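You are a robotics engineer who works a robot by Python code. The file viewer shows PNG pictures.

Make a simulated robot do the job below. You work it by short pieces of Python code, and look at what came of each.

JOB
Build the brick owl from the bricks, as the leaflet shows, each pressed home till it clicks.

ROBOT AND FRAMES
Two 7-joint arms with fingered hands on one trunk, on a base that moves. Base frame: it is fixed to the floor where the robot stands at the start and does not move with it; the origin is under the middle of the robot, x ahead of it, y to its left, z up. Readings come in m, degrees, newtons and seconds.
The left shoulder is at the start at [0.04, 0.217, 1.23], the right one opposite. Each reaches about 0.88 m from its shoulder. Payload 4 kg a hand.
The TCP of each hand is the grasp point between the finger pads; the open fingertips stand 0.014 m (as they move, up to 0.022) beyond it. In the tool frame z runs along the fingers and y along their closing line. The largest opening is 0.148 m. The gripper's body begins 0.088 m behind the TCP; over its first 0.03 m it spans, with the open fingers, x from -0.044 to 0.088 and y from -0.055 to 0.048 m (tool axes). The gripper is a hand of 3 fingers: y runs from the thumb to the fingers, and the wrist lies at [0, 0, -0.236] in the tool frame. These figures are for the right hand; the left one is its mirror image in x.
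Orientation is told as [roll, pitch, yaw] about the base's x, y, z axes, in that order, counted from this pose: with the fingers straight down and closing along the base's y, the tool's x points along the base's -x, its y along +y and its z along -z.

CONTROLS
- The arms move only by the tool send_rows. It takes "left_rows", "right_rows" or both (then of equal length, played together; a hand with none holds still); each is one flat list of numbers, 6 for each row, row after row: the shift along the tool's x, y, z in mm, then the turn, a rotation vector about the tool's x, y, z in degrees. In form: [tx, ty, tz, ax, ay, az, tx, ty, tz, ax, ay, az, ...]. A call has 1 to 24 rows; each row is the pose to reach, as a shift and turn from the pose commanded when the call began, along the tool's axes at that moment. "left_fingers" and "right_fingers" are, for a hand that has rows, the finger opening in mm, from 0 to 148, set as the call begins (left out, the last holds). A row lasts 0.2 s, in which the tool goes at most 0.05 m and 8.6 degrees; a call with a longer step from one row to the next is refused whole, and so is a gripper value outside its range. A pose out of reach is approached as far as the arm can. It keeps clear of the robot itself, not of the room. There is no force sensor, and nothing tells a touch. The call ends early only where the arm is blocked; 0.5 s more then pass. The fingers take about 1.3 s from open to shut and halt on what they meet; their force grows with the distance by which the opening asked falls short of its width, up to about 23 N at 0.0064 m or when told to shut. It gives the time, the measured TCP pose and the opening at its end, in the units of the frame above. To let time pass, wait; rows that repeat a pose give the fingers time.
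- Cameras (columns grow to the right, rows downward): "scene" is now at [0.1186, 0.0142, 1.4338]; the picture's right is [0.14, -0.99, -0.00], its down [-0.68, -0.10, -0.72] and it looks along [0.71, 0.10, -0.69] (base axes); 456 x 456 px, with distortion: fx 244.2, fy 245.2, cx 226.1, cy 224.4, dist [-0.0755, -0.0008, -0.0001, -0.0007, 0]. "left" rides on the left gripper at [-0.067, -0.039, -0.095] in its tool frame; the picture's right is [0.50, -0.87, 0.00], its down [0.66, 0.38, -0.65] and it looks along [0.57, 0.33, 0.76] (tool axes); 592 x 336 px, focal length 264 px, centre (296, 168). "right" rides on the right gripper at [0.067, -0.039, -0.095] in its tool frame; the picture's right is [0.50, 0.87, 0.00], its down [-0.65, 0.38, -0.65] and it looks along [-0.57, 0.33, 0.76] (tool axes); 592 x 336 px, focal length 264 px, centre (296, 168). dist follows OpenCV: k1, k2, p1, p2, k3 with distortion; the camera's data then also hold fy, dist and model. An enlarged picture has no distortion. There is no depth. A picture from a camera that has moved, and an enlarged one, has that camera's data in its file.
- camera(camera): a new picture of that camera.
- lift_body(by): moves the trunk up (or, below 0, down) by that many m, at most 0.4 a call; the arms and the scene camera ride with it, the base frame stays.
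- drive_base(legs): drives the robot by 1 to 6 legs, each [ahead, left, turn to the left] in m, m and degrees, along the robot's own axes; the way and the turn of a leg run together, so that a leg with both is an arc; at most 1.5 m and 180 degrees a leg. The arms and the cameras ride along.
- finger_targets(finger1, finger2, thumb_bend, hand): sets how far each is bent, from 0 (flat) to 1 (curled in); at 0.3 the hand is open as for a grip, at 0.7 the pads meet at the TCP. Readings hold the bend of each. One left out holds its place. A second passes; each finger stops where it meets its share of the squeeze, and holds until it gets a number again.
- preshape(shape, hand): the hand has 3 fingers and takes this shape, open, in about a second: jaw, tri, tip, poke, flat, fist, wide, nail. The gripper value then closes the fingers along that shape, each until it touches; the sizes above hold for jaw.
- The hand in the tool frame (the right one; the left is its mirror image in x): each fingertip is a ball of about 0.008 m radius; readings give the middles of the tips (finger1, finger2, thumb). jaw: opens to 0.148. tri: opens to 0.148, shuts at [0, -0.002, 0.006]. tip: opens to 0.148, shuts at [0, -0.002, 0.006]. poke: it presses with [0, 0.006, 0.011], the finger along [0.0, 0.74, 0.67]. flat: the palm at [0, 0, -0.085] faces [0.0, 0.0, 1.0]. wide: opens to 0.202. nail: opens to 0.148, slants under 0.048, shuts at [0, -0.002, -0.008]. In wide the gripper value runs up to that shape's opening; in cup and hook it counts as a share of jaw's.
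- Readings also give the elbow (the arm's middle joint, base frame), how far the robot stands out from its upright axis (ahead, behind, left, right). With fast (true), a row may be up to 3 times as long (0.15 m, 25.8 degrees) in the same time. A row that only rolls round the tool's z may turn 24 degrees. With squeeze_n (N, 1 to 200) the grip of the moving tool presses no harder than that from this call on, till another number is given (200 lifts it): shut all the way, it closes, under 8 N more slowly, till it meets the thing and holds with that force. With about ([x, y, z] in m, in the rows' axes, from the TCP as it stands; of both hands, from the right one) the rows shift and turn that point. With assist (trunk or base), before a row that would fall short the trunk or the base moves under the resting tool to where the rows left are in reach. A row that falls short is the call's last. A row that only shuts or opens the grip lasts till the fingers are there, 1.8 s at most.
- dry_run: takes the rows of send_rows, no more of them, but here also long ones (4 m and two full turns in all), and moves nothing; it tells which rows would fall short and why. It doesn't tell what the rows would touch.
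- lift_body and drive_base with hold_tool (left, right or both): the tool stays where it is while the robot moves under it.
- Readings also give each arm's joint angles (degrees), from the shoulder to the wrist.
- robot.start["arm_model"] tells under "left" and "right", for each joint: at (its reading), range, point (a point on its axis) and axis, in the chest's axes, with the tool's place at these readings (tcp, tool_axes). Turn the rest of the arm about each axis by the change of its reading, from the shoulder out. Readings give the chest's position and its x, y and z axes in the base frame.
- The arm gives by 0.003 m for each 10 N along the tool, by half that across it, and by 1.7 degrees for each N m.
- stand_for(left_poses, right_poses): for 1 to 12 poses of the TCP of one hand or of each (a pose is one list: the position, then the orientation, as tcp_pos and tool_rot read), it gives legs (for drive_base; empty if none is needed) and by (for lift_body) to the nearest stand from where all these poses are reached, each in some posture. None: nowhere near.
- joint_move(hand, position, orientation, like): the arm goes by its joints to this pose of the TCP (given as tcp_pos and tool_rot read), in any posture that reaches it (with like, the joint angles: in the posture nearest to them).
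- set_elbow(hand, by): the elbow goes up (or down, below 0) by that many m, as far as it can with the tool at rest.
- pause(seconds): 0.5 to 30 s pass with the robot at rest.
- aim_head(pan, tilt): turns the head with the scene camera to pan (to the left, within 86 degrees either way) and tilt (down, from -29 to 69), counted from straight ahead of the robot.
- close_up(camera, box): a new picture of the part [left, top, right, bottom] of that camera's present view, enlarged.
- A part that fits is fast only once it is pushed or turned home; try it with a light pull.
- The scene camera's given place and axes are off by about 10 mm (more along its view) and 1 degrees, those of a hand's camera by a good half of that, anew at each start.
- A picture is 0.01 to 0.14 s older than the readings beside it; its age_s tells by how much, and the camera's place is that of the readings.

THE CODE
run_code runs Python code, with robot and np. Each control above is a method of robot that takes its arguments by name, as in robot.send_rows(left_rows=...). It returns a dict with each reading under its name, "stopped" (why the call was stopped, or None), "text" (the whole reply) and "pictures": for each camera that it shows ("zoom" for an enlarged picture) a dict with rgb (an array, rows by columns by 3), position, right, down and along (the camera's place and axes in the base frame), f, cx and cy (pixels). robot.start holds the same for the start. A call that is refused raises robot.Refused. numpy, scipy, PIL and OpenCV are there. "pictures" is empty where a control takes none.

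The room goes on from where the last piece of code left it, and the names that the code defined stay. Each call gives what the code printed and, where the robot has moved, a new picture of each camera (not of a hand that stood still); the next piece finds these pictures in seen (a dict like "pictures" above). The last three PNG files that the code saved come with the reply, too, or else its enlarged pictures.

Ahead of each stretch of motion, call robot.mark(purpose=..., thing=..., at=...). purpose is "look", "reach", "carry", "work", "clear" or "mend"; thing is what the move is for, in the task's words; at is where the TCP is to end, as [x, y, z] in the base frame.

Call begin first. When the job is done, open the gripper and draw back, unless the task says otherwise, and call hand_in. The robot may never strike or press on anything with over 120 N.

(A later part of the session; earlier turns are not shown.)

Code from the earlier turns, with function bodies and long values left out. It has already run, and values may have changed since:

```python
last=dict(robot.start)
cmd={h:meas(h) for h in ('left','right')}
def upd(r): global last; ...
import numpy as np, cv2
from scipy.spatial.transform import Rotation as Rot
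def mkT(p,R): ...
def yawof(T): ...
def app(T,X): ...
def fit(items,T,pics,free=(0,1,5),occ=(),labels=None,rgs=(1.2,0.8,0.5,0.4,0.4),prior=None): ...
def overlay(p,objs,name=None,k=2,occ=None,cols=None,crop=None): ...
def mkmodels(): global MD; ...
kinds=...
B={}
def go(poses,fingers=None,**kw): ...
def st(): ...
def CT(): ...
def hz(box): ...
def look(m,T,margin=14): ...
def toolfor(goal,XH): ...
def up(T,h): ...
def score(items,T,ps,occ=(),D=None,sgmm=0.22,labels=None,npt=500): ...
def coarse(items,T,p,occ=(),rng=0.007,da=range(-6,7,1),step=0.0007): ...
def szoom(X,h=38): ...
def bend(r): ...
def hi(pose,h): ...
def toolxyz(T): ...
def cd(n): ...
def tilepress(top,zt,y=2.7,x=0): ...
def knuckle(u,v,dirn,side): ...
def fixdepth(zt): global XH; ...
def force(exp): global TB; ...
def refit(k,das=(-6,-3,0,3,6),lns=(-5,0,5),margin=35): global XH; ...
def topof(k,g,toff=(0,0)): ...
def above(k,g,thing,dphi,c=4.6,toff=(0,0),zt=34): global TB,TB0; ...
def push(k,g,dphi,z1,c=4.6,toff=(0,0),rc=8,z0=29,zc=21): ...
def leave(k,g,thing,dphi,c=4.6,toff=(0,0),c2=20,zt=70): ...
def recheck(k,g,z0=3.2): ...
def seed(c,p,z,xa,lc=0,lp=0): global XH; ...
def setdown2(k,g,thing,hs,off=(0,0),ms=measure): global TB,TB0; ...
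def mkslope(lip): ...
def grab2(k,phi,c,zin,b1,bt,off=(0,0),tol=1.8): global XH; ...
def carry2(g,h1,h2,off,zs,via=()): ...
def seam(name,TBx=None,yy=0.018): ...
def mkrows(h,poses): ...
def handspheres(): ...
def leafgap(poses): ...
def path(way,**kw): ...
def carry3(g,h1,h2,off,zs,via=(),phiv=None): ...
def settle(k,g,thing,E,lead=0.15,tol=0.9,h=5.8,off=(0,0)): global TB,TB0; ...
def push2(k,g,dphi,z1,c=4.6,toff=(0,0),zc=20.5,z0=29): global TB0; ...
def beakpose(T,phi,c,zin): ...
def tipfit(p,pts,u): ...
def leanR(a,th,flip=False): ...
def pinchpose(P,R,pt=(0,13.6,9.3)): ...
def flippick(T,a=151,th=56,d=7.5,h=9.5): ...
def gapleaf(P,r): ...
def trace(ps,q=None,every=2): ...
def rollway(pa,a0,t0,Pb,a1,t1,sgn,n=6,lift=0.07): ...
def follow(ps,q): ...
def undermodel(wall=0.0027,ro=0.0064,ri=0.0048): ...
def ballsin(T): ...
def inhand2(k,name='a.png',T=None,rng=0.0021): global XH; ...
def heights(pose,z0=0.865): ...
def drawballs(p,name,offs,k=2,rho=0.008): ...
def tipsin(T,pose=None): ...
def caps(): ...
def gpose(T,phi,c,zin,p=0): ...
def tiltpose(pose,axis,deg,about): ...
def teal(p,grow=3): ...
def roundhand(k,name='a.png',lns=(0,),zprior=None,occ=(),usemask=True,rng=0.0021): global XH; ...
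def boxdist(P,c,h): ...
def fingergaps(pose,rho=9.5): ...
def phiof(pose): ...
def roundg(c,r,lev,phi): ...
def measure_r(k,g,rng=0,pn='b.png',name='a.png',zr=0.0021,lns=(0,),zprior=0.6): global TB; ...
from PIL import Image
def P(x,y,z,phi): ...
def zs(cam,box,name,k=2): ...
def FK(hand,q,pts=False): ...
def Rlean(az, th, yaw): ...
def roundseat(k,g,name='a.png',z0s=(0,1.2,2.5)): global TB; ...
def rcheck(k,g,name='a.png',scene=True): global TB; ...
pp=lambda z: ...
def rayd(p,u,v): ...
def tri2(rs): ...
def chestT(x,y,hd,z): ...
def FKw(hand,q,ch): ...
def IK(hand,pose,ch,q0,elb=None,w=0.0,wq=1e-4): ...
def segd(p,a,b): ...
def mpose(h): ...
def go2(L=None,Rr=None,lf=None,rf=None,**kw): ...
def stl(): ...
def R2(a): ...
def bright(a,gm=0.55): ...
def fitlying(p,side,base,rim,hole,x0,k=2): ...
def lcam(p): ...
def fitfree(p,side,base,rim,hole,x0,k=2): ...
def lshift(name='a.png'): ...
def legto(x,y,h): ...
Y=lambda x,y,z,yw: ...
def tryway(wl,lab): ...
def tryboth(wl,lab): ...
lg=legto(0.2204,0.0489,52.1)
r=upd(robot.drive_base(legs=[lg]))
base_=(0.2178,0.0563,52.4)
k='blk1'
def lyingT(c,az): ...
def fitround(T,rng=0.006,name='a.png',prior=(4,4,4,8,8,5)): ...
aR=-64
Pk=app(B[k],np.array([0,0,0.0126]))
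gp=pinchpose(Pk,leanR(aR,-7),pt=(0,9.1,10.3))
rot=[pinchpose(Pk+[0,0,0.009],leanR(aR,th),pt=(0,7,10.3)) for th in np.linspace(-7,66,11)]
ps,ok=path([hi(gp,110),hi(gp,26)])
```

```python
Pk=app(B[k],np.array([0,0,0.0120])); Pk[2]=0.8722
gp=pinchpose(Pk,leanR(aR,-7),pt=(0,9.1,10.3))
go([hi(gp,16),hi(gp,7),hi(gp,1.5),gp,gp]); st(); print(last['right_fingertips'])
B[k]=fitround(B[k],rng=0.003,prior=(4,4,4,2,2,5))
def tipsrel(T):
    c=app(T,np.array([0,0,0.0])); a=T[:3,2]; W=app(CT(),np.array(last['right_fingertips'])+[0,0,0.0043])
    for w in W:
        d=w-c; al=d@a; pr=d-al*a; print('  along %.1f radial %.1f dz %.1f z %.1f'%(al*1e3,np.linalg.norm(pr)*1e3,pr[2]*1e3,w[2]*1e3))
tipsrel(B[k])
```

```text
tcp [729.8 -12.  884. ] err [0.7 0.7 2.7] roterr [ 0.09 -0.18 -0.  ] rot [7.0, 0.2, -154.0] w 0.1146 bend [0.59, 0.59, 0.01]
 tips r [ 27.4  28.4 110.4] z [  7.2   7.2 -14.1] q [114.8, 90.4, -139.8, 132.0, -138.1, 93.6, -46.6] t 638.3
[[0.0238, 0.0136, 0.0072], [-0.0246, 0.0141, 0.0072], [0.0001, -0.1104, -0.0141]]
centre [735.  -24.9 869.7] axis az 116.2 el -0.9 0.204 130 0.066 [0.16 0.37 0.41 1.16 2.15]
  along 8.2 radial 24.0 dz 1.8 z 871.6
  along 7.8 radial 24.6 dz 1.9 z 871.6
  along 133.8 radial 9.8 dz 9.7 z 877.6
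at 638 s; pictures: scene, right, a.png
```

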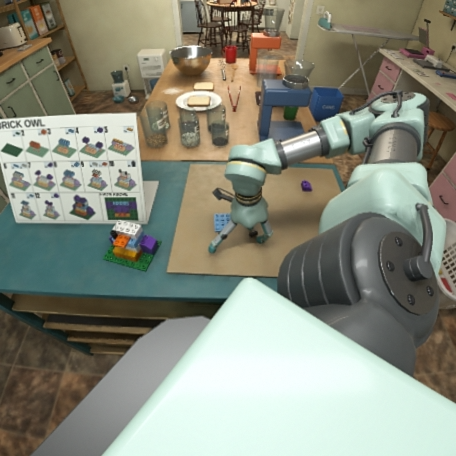

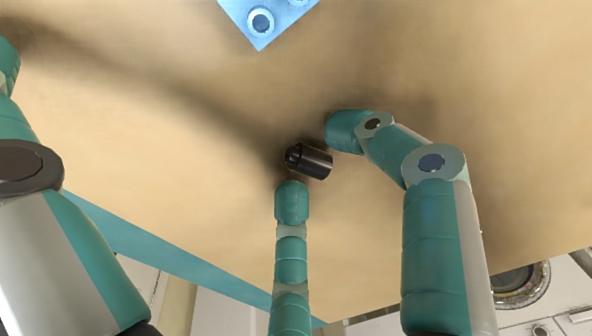

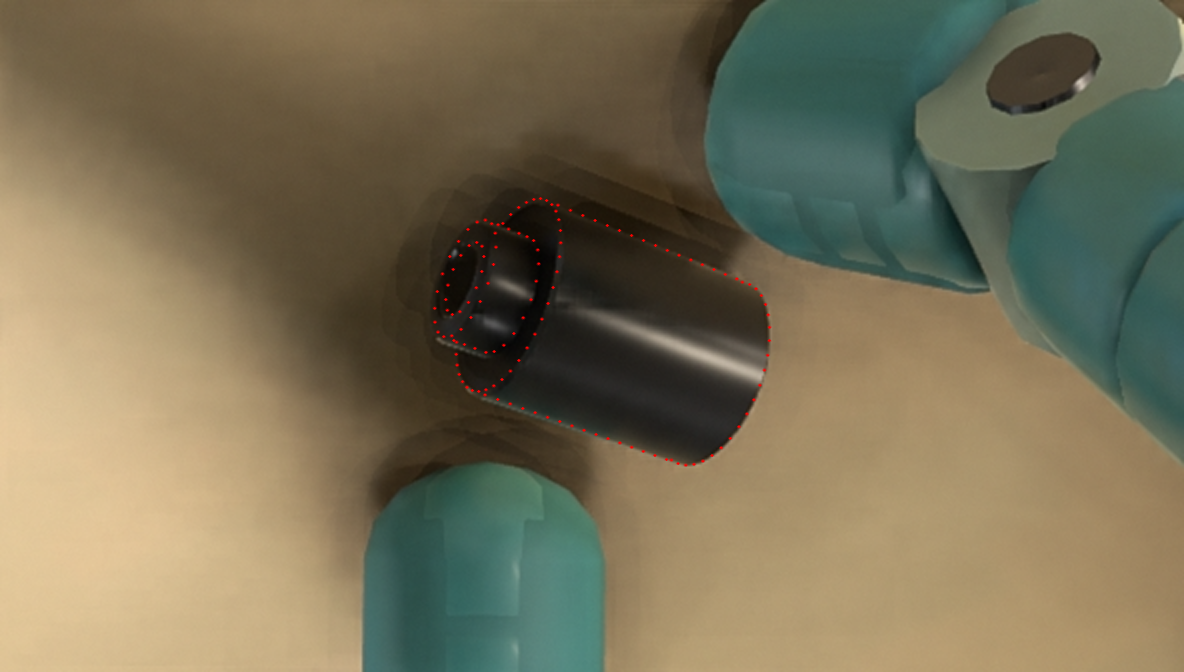

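```python
gp=hi(gp,0.8); go([gp])
upd(robot.finger_targets(finger1=bend(12.5),finger2=bend(12.5),hand='right')); st(); print(last['right_fingertips'])
B[k]=fitround(B[k],rng=0.004,prior=(4,4,4,6,6,5)); tipsrel(B[k])
```

```text
tcp [728.8 -12.4 886.3] err [-0.3  0.3  4.2] roterr [-0.09 -0.04  0.1 ] rot [7.1, 0.0, -153.9] w 0.1121 bend [0.61, 0.6, 0.01]
 tips r [ 23.6  24.9 110.4] z [  7.9   8.3 -14.1] q [114.9, 90.3, -139.6, 132.2, -137.9, 94.2, -46.7] t 639.7
[[0.0203, 0.0121, 0.0079], [-0.0213, 0.0128, 0.0083], [0.0001, -0.1104, -0.0141]]
centre [736.  -25.3 868.2] axis az 116.2 el -0.8 0.214 116 0.068 [0.19 0.45 0.47 3.21 6.32]
  along 10.4 radial 19.9 dz 3.3 z 871.5
  along 9.8 radial 22.1 dz 3.0 z 871.2
  along 134.6 radial 12.0 dz 12.0 z 878.4
at 640 s; pictures: scene, a.png
```

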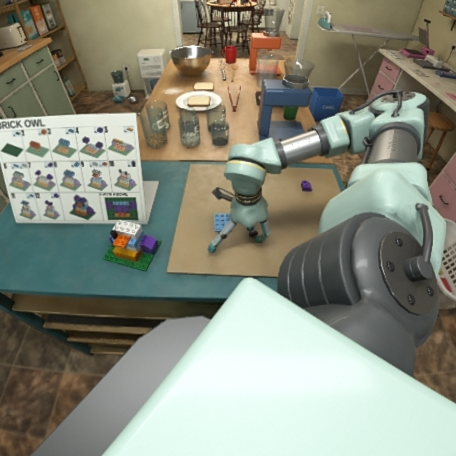

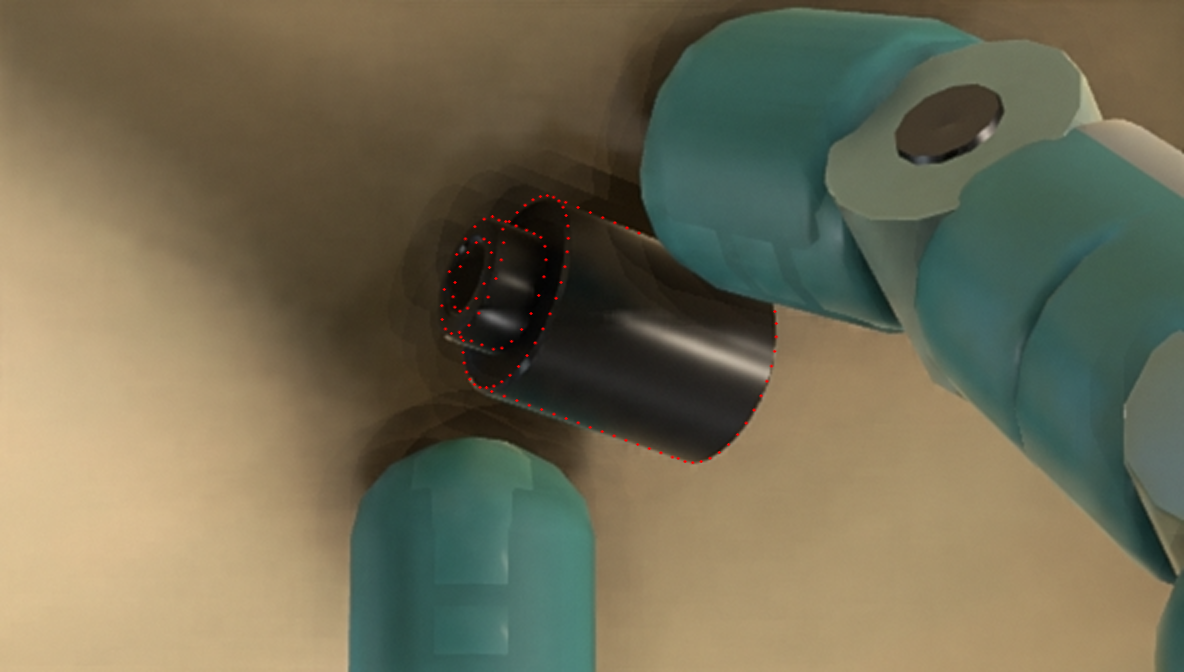

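```python
go([hi(gp,0.9),hi(gp,1.8),hi(gp,2.6),hi(gp,2.6),hi(gp,2.6)]); gp=hi(gp,2.6); st(); print(last['right_fingertips'])
B[k]=fitround(B[k],rng=0.004,prior=(4,4,4,6,6,5)); tipsrel(B[k])
```

```text
tcp [731.2 -12.4 887. ] err [2.1 0.3 2.3] roterr [-0.   -0.22  0.1 ] rot [7.1, 0.2, -153.9] w 0.1121 bend [0.6, 0.61, 0.01]
 tips r [ 22.9  22.3 110.4] z [  9.9  10.1 -14.1] q [115.1, 90.5, -139.2, 132.3, -138.0, 94.6, -47.0] t 641.4
[[0.0198, 0.0116, 0.0099], [-0.0197, 0.0105, 0.0101], [0.0001, -0.1104, -0.0141]]
centre [735.1 -25.5 869.4] axis az 116.2 el -0.6 0.213 123 0.069 [0.18 0.41 0.45 3.22 6.36]
  along 10.4 radial 20.3 dz 2.7 z 872.0
  along 11.7 radial 19.6 dz 2.4 z 871.7
  along 134.4 radial 13.0 dz 13.0 z 881.0
at 641 s; pictures: scene, a.png
```

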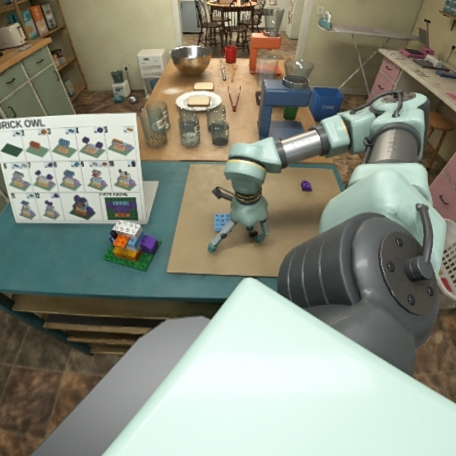

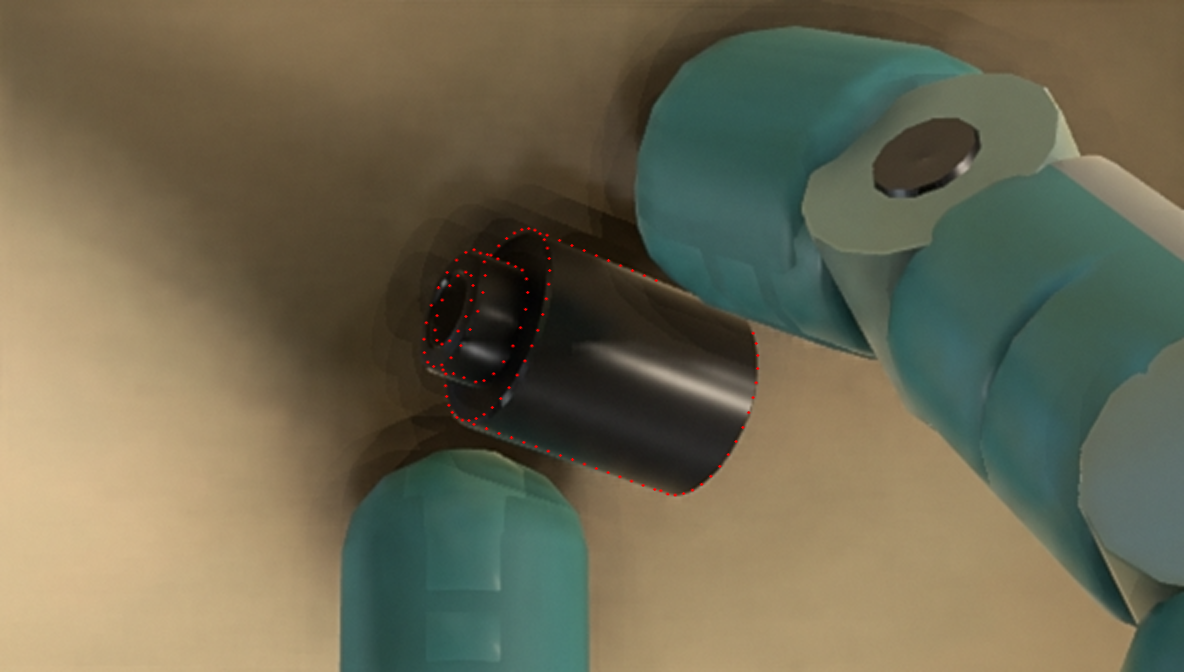

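```python
upd(robot.finger_targets(finger1=bend(21),finger2=bend(21),hand='right')); st(); print(last['right_fingertips'])
B[k]=fitround(B[k],rng=0.004,prior=(4,4,4,6,6,5)); tipsrel(B[k])
```

```text
tcp [729.6 -13.1 884.4] err [ 0.5 -0.4 -0.3] roterr [ 0.22 -0.    0.  ] rot [6.8, 0.1, -154.0] w 0.1131 bend [0.6, 0.62, 0.01]
 tips r [ 27.4  22.1 110.4] z [  5.4   6.2 -14.1] q [114.9, 90.6, -139.5, 132.2, -138.0, 94.0, -46.9] t 642.4
[[0.0239, 0.0134, 0.0054], [-0.0191, 0.0112, 0.0062], [0.0001, -0.1104, -0.0141]]
centre [735.2 -24.7 872.2] axis az 116.2 el -0.8 0.211 129 0.07 [0.17 0.4  0.43 3.22 6.28]
  along 8.4 radial 24.1 dz 4.5 z 876.7
  along 10.7 radial 19.6 dz 3.5 z 875.7
  along 133.7 radial 10.5 dz 10.5 z 881.0
at 642 s; pictures: scene, a.png
```

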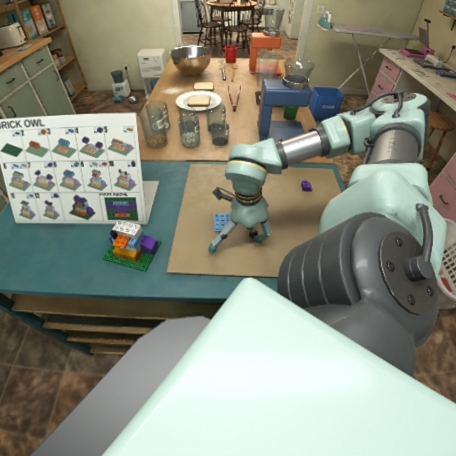

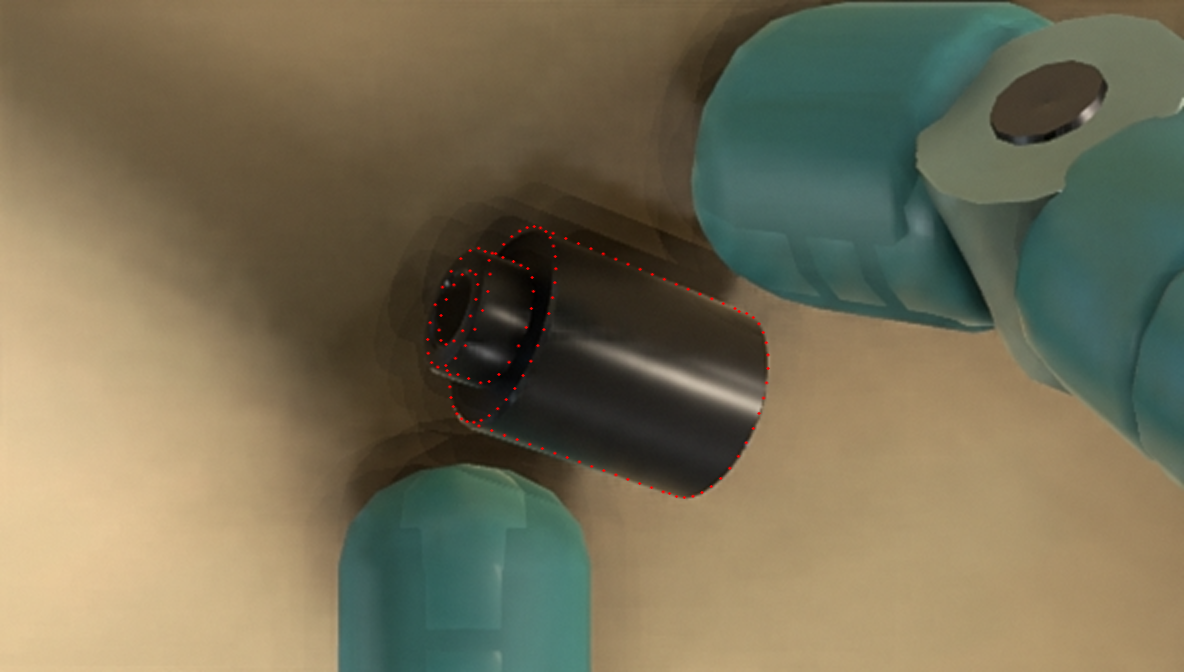

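```python
upd(robot.finger_targets(finger1=bend(18),finger2=bend(18),hand='right')); st(); print(last['right_fingertips'])
B[k]=fitround(B[k],rng=0.004,prior=(4,4,4,6,6,5)); tipsrel(B[k])
```

```text
tcp [729.6 -13.  884.6] err [ 0.5 -0.3 -0.1] roterr [ 0.22 -0.    0.  ] rot [6.8, 0.1, -154.0] w 0.1091 bend [0.64, 0.64, 0.01]
 tips r [ 19.   18.7 110.4] z [  5.6   5.9 -14.1] q [114.9, 90.6, -139.5, 132.2, -138.0, 94.0, -46.9] t 643.3
[[0.0162, 0.0099, 0.0056], [-0.0165, 0.0088, 0.0059], [0.0001, -0.1104, -0.0141]]
centre [735.1 -24.9 872. ] axis az 116.2 el -0.9 0.205 113 0.088 [0.21 0.47 0.49 3.23 6.33]
  along 12.1 radial 16.7 dz 4.1 z 876.1
  along 13.3 radial 16.9 dz 3.7 z 875.7
  along 133.9 radial 11.1 dz 11.0 z 881.0
at 643 s; pictures: scene, right, a.png
```

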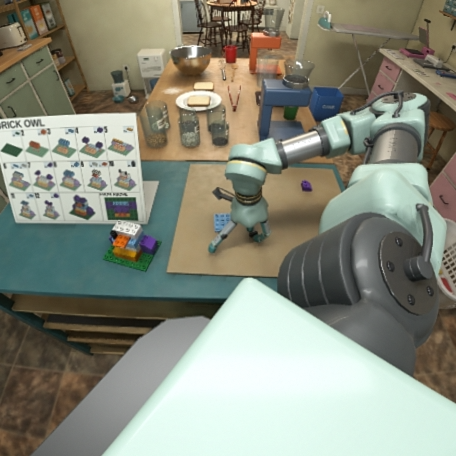

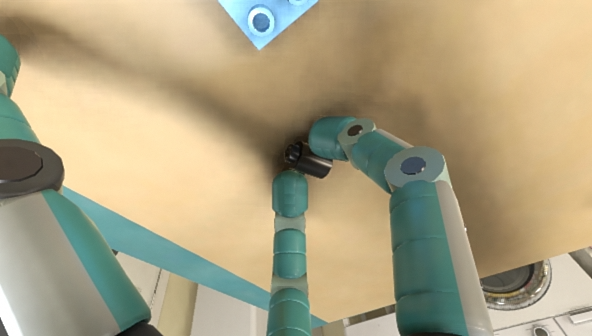

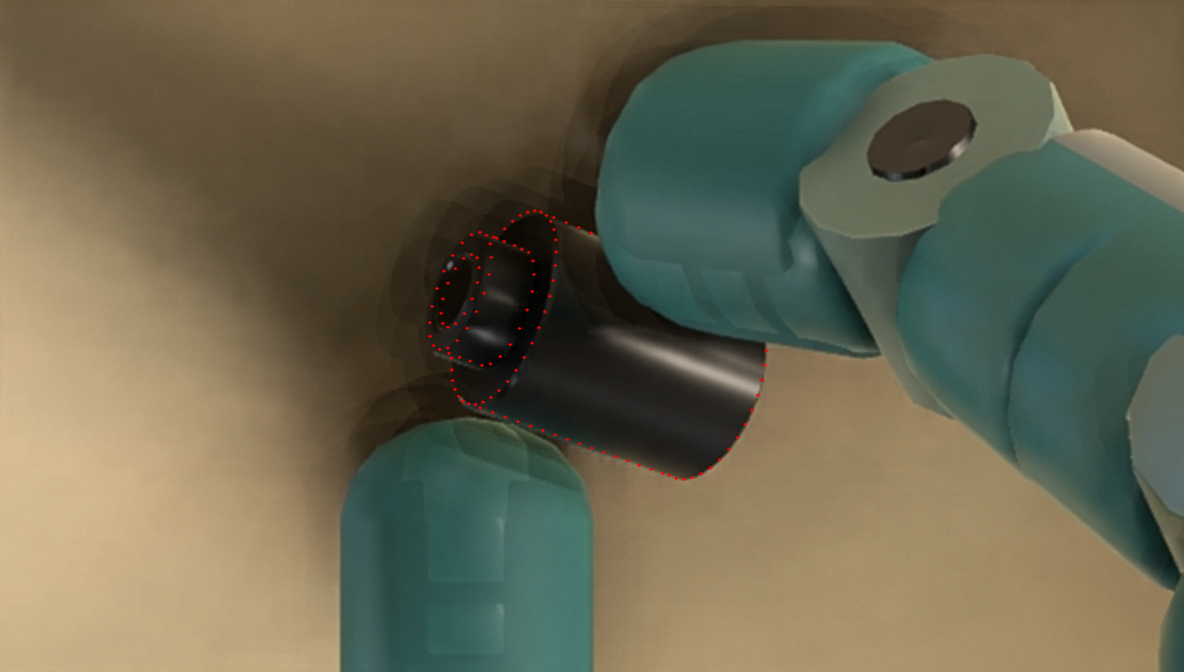

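```python
gp=hi(gp,-1.3); go([gp])
upd(robot.finger_targets(finger1=bend(11.5),finger2=bend(11.5),hand='right')); st(); print(last['right_fingertips'])
B[k]=fitround(B[k],rng=0.004,prior=(4,4,4,6,6,5),name='b.png'); tipsrel(B[k])
go([hi(gp,2),hi(gp,5),hi(gp,8),hi(gp,8)]); st(); print(last['right_fingertips'])
Tn=fitround(up(B[k],6),rng=0.004,prior=(4,4,4,8,8,5)); tipsrel(Tn)
```

```text
tcp [729.8 -12.6 885.2] err [0.7 0.1 1.8] roterr [ 0.09 -0.18 -0.1 ] rot [7.0, 0.2, -154.1] w 0.1075 bend [0.65, 0.66, 0.01]
 tips r [ 17.3  13.5 110.4] z [  8.4   6.8 -14.1] q [114.8, 90.6, -139.4, 132.3, -138.1, 94.2, -46.8] t 645.3
[[0.0152, 0.0082, 0.0084], [-0.0119, 0.0064, 0.0068], [0.0001, -0.1104, -0.0141]]
centre [735.  -24.8 870.8] axis az 116.2 el -2.1 0.166 83 0.091 [0.25 0.5  0.63 3.16 6.25]
  along 13.3 radial 15.3 dz 1.1 z 871.8
  along 15.3 radial 12.1 dz 2.6 z 873.2
  along 133.5 radial 13.4 dz 13.4 z 879.7
tcp [728.4 -14.  891.6] err [-0.7 -1.3  0.2] roterr [ 0.09  0.04 -0.  ] rot [6.9, 0.0, -154.0] w 0.1087 bend [0.61, 0.7, 0.01]
 tips r [ 21.8  10.1 110.4] z [  9.6   5.3 -14.1] q [115.4, 91.4, -138.3, 132.8, -138.0, 96.1, -48.3] t 646.7
[[0.0202, 0.0082, 0.0096], [-0.0061, 0.008, 0.0053], [0.0001, -0.1104, -0.0141]]
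centre [739.7 -22.3 877.4] axis az 116.2 el -0.6 0.212 90 0.093 [0.2  0.47 0.52 4.26 8.47]
  along 13.0 radial 14.9 dz 1.2 z 878.6
  along 13.8 radial 12.7 dz 5.5 z 882.9
  along 133.6 radial 12.5 dz 11.6 z 887.7
at 647 s; pictures: scene, right, b.png, a.png
```

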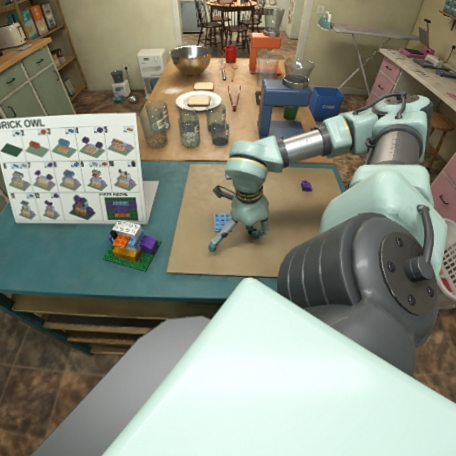

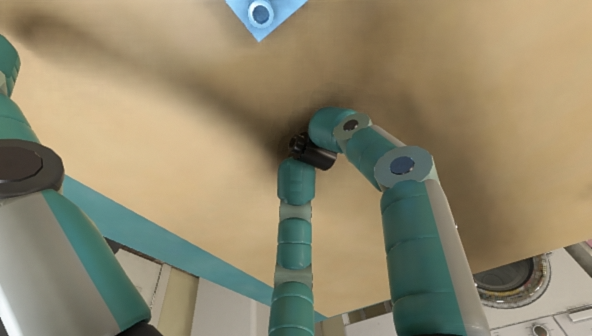

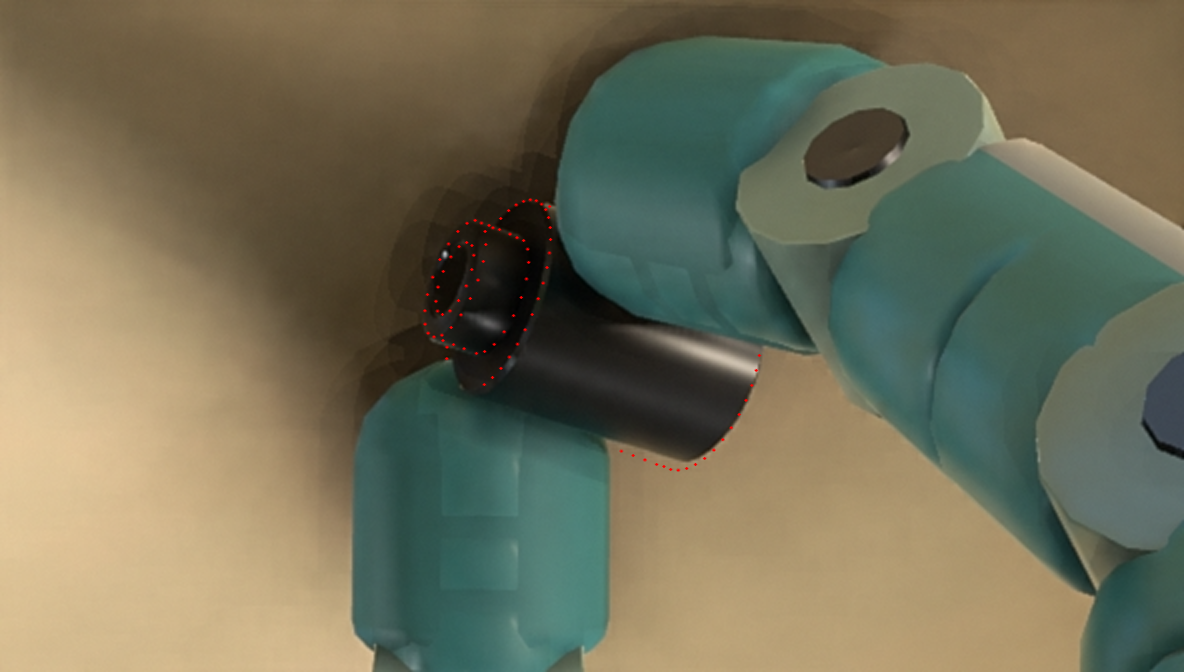

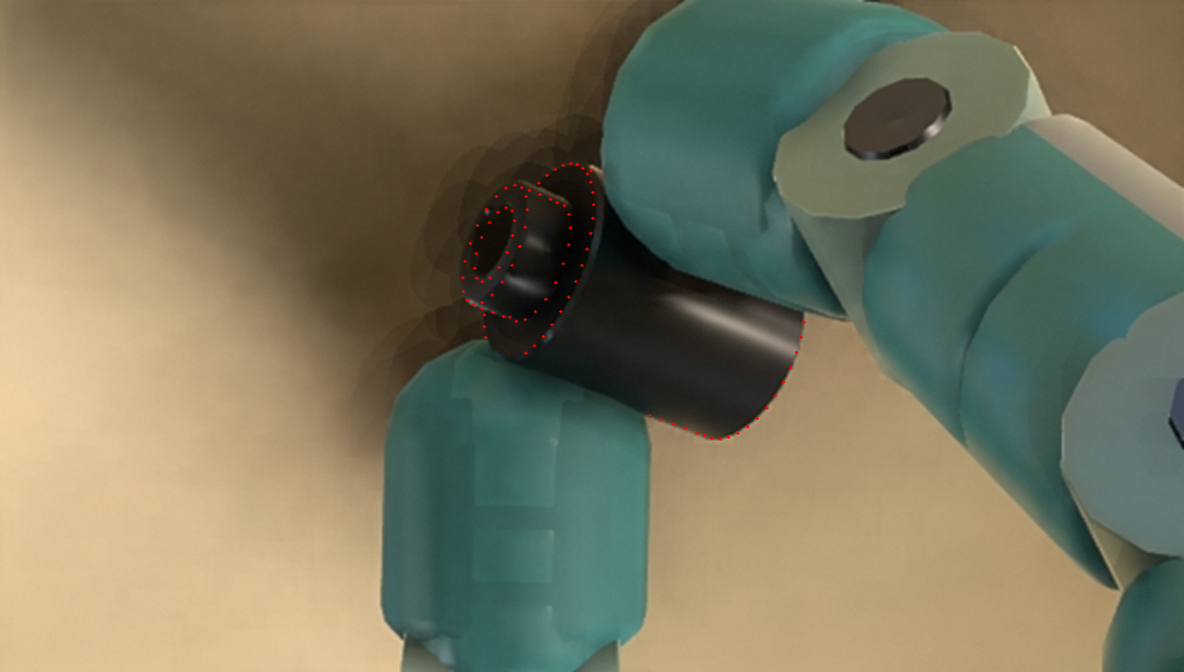

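```python
XH=np.linalg.inv(CT())@Tn
pf=hz([0,0,592,336])
# finger1 joint caps -> 3D, on the finger's side plane
Ti=np.linalg.inv(CT()); u1=np.array([np.cos(np.radians(30)),np.sin(np.radians(30)),0]); n1=np.array([u1[1],-u1[0],0])
J=[]
for (u,v),w in (((351,125),0.0095),((402,166),0.0115)):
    o,d=rayd(pf,u,v); o=app(Ti,o); d=Ti[:3,:3]@d; t=(w-o@n1)/(d@n1); X_=o+t*d-w*n1; J.append(X_); print('joint r %.1f z %.1f'%(X_@u1*1e3,X_[2]*1e3))
MAT=0.8642
a0=Tn[:3,2].copy(); a0[2]=0; a0/=np.linalg.norm(a0); axr=np.cross(a0,[0,0,1.])
piv=app(Tn,np.array([0,0,0.0134]))
def standT(deg,gap,dx=0):
    Rr=Rot.from_rotvec(axr*np.radians(deg)).as_matrix()
    T=np.eye(4); T[:3,:3]=Rr@Tn[:3,:3]; T[:3,3]=piv+Rr@(Tn[:3,3]-piv)-a0*dx*1e-3
    el=np.arcsin(T[2,2]); low=T[2,3]-0.0078*np.cos(el)
    T[2,3]+=MAT+gap*1e-3-low; return T
def handlow(pose):
    T=mkT(*pose); o={}
    for nm,c,r in [('tip1',np.array(last['right_fingertips'][0])+[0,0,0.006],8.5),('tip2',np.array(last['right_fingertips'][1])+[0,0,0.006],8.5),('dip',J[0],11),('pip',J[1],13.5),('mcp',u1*0.045+[0,0,-0.085],14),('palm',np.array([0,0,-0.11]),50),('wrist',np.array([0,0,-0.236]),80),('thumb',np.array([0,-0.11,-0.008]),9)]:
        o[nm]=round((app(T,c)[2]-MAT)*1e3-r,1)
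    return o
for dg in (0,20,40,60,68,72,76):
    pz=toolfor(standT(dg,0),XH); print(dg,'lean %.1f'%np.degrees(np.arccos(-pz[1][2,2])),handlow(pz))
```

```text
joint r 35.1 z -1.5
joint r 46.2 z -37.4
0 lean 7.0 {'tip1': np.float64(-1.3), 'tip2': np.float64(2.9), 'dip': np.float64(14.3), 'pip': np.float64(48.1), 'mcp': np.float64(94.8), 'palm': np.float64(80.8), 'wrist': np.float64(175.9), 'thumb': np.float64(7.2)}
20 lean 13.0 {'tip1': np.float64(2.7), 'tip2': np.float64(6.9), 'dip': np.float64(14.7), 'pip': np.float64(45.9), 'mcp': np.float64(91.9), 'palm': np.float64(85.4), 'wrist': np.float64(178.2), 'thumb': np.float64(51.8)}
40 lean 33.0 {'tip1': np.float64(5.3), 'tip2': np.float64(9.1), 'dip': np.float64(12.0), 'pip': np.float64(36.6), 'mcp': np.float64(76.3), 'palm': np.float64(73.6), 'wrist': np.float64(149.3), 'thumb': np.float64(89.0)}
60 lean 53.0 {'tip1': np.float64(6.3), 'tip2': np.float64(9.1), 'dip': np.float64(6.6), 'pip': np.float64(21.2), 'mcp': np.float64(49.8), 'palm': np.float64(46.9), 'wrist': np.float64(92.8), 'thumb': np.float64(114.4)}
68 lean 61.0 {'tip1': np.float64(6.1), 'tip2': np.float64(8.5), 'dip': np.float64(3.7), 'pip': np.float64(13.8), 'mcp': np.float64(36.9), 'palm': np.float64(32.8), 'wrist': np.float64(63.8), 'thumb': np.float64(120.5)}
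72 lean 65.0 {'tip1': np.float64(6.0), 'tip2': np.float64(8.1), 'dip': np.float64(2.2), 'pip': np.float64(9.8), 'mcp': np.float64(30.0), 'palm': np.float64(25.0), 'wrist': np.float64(48.3), 'thumb': np.float64(122.6)}
76 lean 69.0 {'tip1': np.float64(5.7), 'tip2': np.float64(7.5), 'dip': np.float64(0.6), 'pip': np.float64(5.8), 'mcp': np.float64(22.9), 'palm': np.float64(17.0), 'wrist': np.float64(32.1), 'thumb': np.float64(124.1)}
at 647 s; pictures: 1998_zoom.png
```

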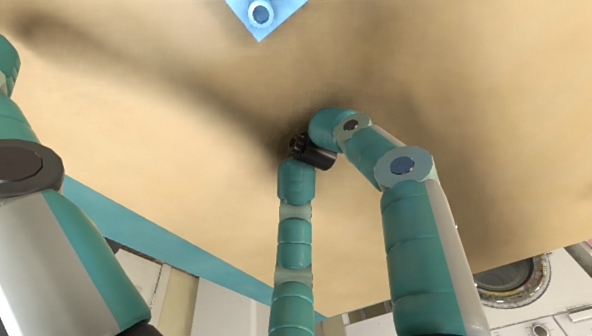

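```python
degs=[4,11,19,27,35,43,51,58,64,68,70,70]
gaps=[5,4.5,4,3.5,3,3,3,3,2.8,2.5,2.2,2.2]
ps=[toolfor(standT(d,gp_),XH) for d,gp_ in zip(degs,gaps)]
t=robot.dry_run(right_rows=mkrows('right',ps))['text'].split('\n')[0]; print(t)
if 'every' in t:
    go(ps); st(); print(last['right_fingertips'])
    Tn2=fitround(CT()@XH,rng=0.003,prior=(4,4,4,8,8,5)); tipsrel(Tn2)
    z=szoom(Tn2[:3,3],h=38); Image.fromarray(z['rgb']).resize((912,912),Image.BICUBIC).save('b.png')
```

```text
every row is in reach
tcp [738.5 -31.2 895.2] err [ 0.8 -1.1 -0.2] roterr [-0.06 -0.1  -0.11] rot [-62.9, -0.1, -154.0] w 0.1082 bend [0.61, 0.7, 0.01]
 tips r [ 21.8  10.4 110.4] z [  9.6   4.5 -14.1] q [130.9, 122.3, -143.4, 89.5, -73.5, 92.2, -129.4] t 649.3
[[0.0202, 0.0082, 0.0096], [-0.0066, 0.0081, 0.0045], [0.0001, -0.1104, -0.0141]]
centre [740.9 -20.7 880.3] axis az 115.1 el 70.9 0.285 82 0.046 [0.62 0.27 0.54 0.62 0.87]
  along 11.6 radial 13.2 dz -0.4 z 881.7
  along 12.3 radial 14.2 dz 1.4 z 884.2
  along 132.2 radial 9.5 dz 2.1 z 998.2
at 649 s; pictures: scene, right, a.png, b.png
```

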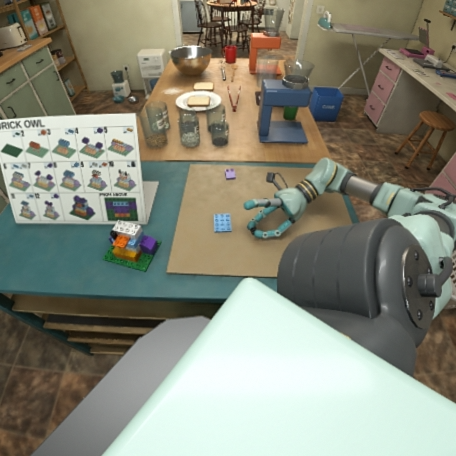

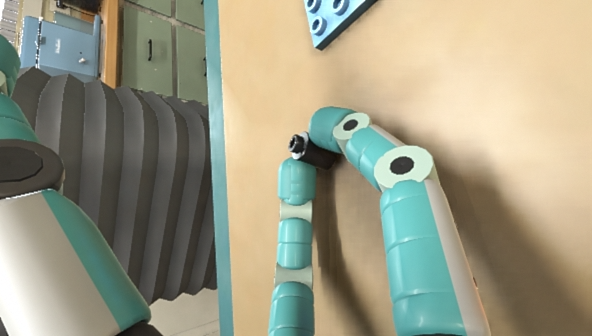

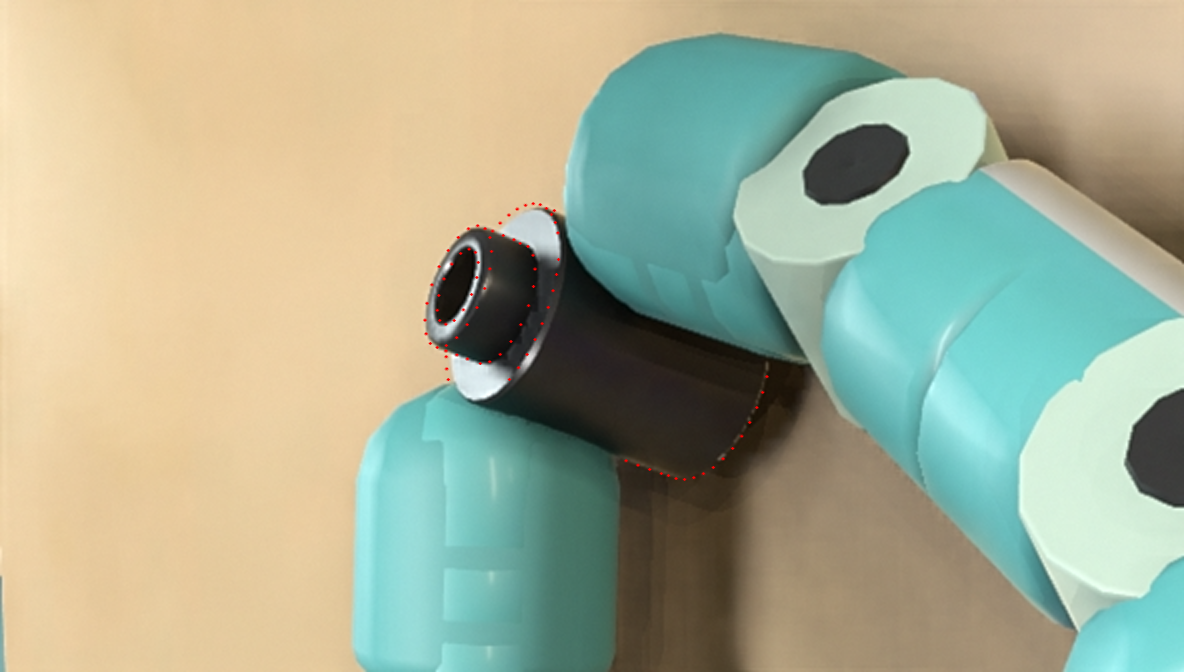

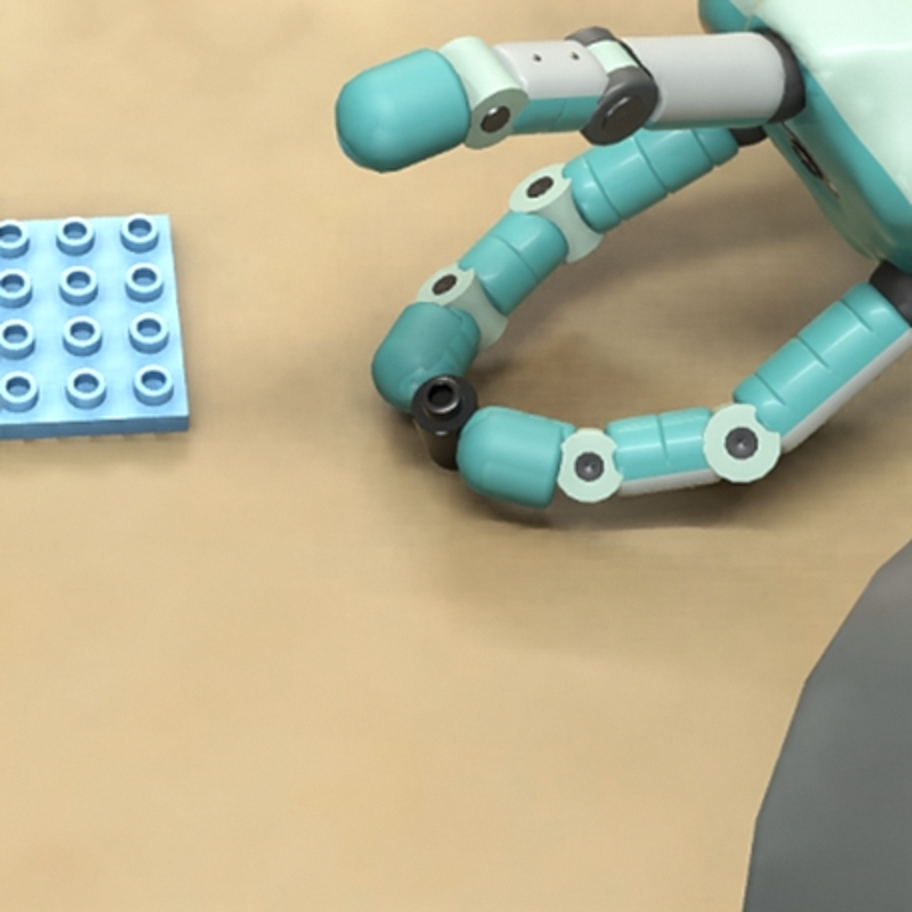

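```python
m=MD[kinds['b34']]
pb=hz([280,0,400,68]); pb['caps']=[]
T1=coarse([(m,np.eye(4))],B['b34'],pb,rng=0.007,da=(-1,0,1)); T1,info=fit(m,T1,[pb],free=(0,1,2,5)); print((T1[:3,3]*1e3).round(1),yawof(T1),info)
print('pred centre',(app(CT()@XH,np.array([0,0,0.0096]))*1e3).round(1))
c0=cmd['right']
def mv(dz,dx): return (c0[0]+np.array([0,0,dz*1e-3])-a0*dx*1e-3,c0[1])
print(handlow(mv(-5,4)))
```

```text
[778.1  66.1 867.6] 2.5480898356352832 {'n': 228, 'N': 228, 'med': 0.09, 'inl': 0.6, 'sd': array([0.35, 0.45, 0.44, 0.22])}
pred centre [738.7 -20.1 878.1]
{'tip1': np.float64(3.3), 'tip2': np.float64(5.7), 'dip': np.float64(0.2), 'pip': np.float64(9.0), 'mcp': np.float64(30.6), 'palm': np.float64(26.2), 'wrist': np.float64(53.4), 'thumb': np.float64(118.9)}
at 649 s; pictures: 2005_zoom.png
```

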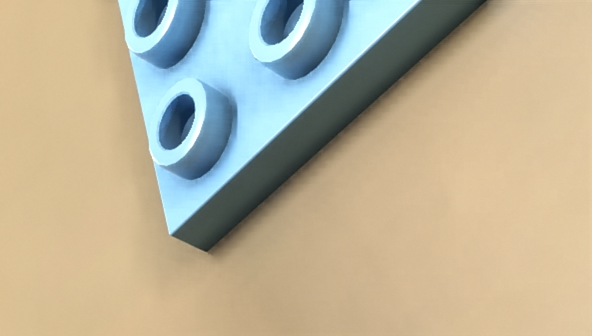

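```python
go([mv(-1.2,0.6),mv(-2.0,2.3),mv(-2.6,4.0),mv(-2.6,4.0)]); st(); print(last['right_fingertips'])
best=None
for dg in (0,6,12,18):
    Tg=CT()@XH; pv=app(Tg,np.array([0,0,0.013])); Rr=Rot.from_rotvec(axr*np.radians(dg)).as_matrix()
    Tg[:3,3]=pv+Rr@(Tg[:3,3]-pv); Tg[:3,:3]=Rr@Tg[:3,:3]
    Tq=fitround(Tg,rng=0.002,prior=(4,4,4,8,8,5),name=None)
pz=look(MD['round'],Tq,30); Image.fromarray(bright(pz['rgb'],0.7)).resize((1184,672),Image.BICUBIC).save('a.png')
z=szoom(Tq[:3,3],h=38); Image.fromarray(z['rgb']).resize((912,912),Image.BICUBIC).save('b.png')
```

```text
tcp [741.  -34.3 894.4] err [ 1.5 -0.6  1.6] roterr [-0.06 -0.1  -0.11] rot [-62.9, -0.1, -154.0] w 0.1076 bend [0.62, 0.7, 0.01]
 tips r [ 20.6  10.4 110.4] z [ 10.3   4.5 -14.1] q [130.9, 122.1, -143.8, 88.3, -73.3, 92.8, -130.6] t 650.2
[[0.0194, 0.0068, 0.0103], [-0.0066, 0.0081, 0.0045], [0.0001, -0.1104, -0.0141]]
centre [741.2 -23.9 877.4] axis az 116.8 el 70.0 0.206 67 0.088 [0.7  0.36 0.62 0.8  0.93]
centre [741.9 -23.1 877.6] axis az 123.4 el 80.2 0.244 81 0.094 [0.66 0.29 0.62 0.64 0.82]
centre [742.1 -22.9 877.6] axis az 128.5 el 80.5 0.255 82 0.07 [0.71 0.28 0.63 0.6  0.8 ]
centre [739.7 -22.1 876. ] axis az 96.9 el 84.3 0.24 76 0.061 [0.76 0.3  0.63 0.57 0.77]
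at 650 s; pictures: scene, right, a.png, b.png
```

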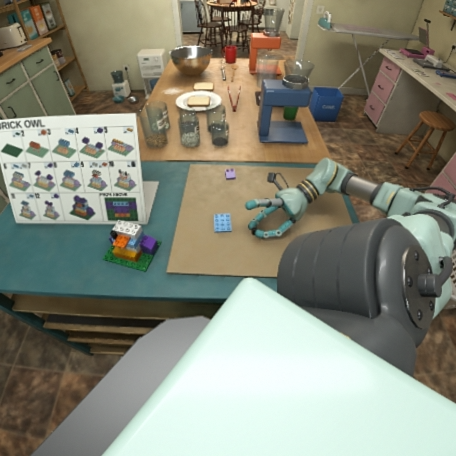

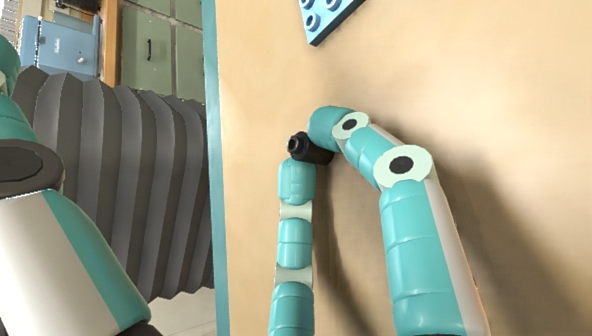

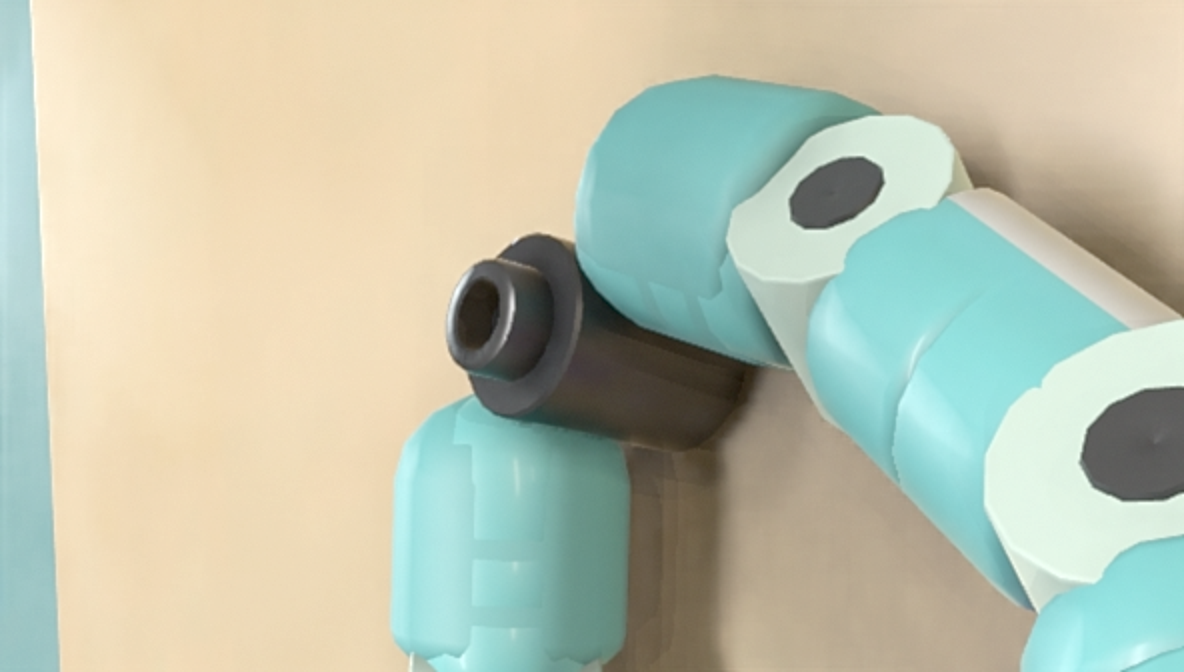

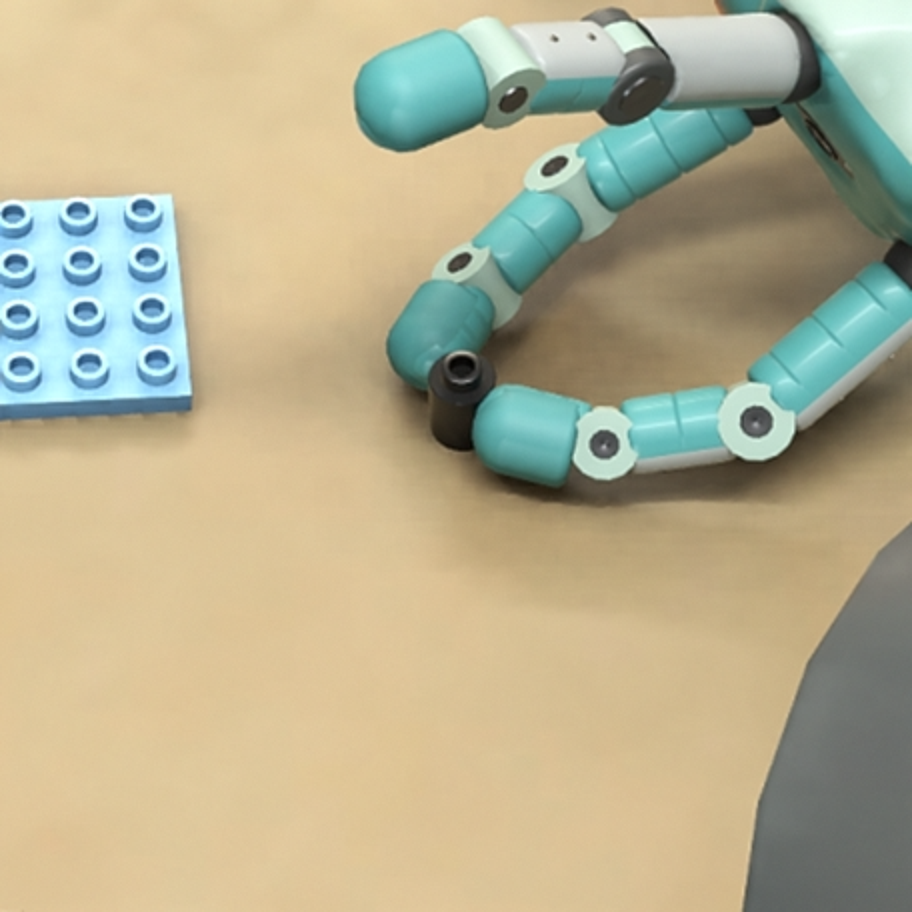

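```python
upd(robot.finger_targets(finger1=bend(28),hand='right')); st(); print(last['right_fingertips'])
Tu=mkT(np.array([0.741,-0.0225,0.8676]),np.eye(3))
Tq=fitround(Tu,rng=0.004,prior=(4,4,4,8,8,5)); tipsrel(Tq)
z=szoom(Tq[:3,3],h=38); Image.fromarray(z['rgb']).resize((912,912),Image.BICUBIC).save('b.png')
```

```text
tcp [741.3 -34.5 894.2] err [ 1.8 -0.8  1.4] roterr [-0.06 -0.1  -0.11] rot [-62.9, -0.1, -154.0] w 0.1142 bend [0.59, 0.67, 0.01]
 tips r [ 27.8  12.6 110.4] z [  6.8   6.4 -14.1] q [130.9, 122.0, -143.8, 88.3, -73.3, 92.8, -130.6] t 651.2
[[0.0249, 0.0123, 0.0068], [-0.0105, 0.0069, 0.0064], [0.0001, -0.1104, -0.0141]]
centre [738.7 -23.6 875.4] axis az 161.7 el 88.4 0.265 116 0.051 [0.46 0.21 0.54 0.39 0.65]
  along 10.4 radial 21.8 dz 0.5 z 876.7
  along 16.2 radial 14.5 dz -0.2 z 881.8
  along 130.4 radial 29.7 dz -0.6 z 995.6
at 651 s; pictures: scene, right, a.png, b.png
```

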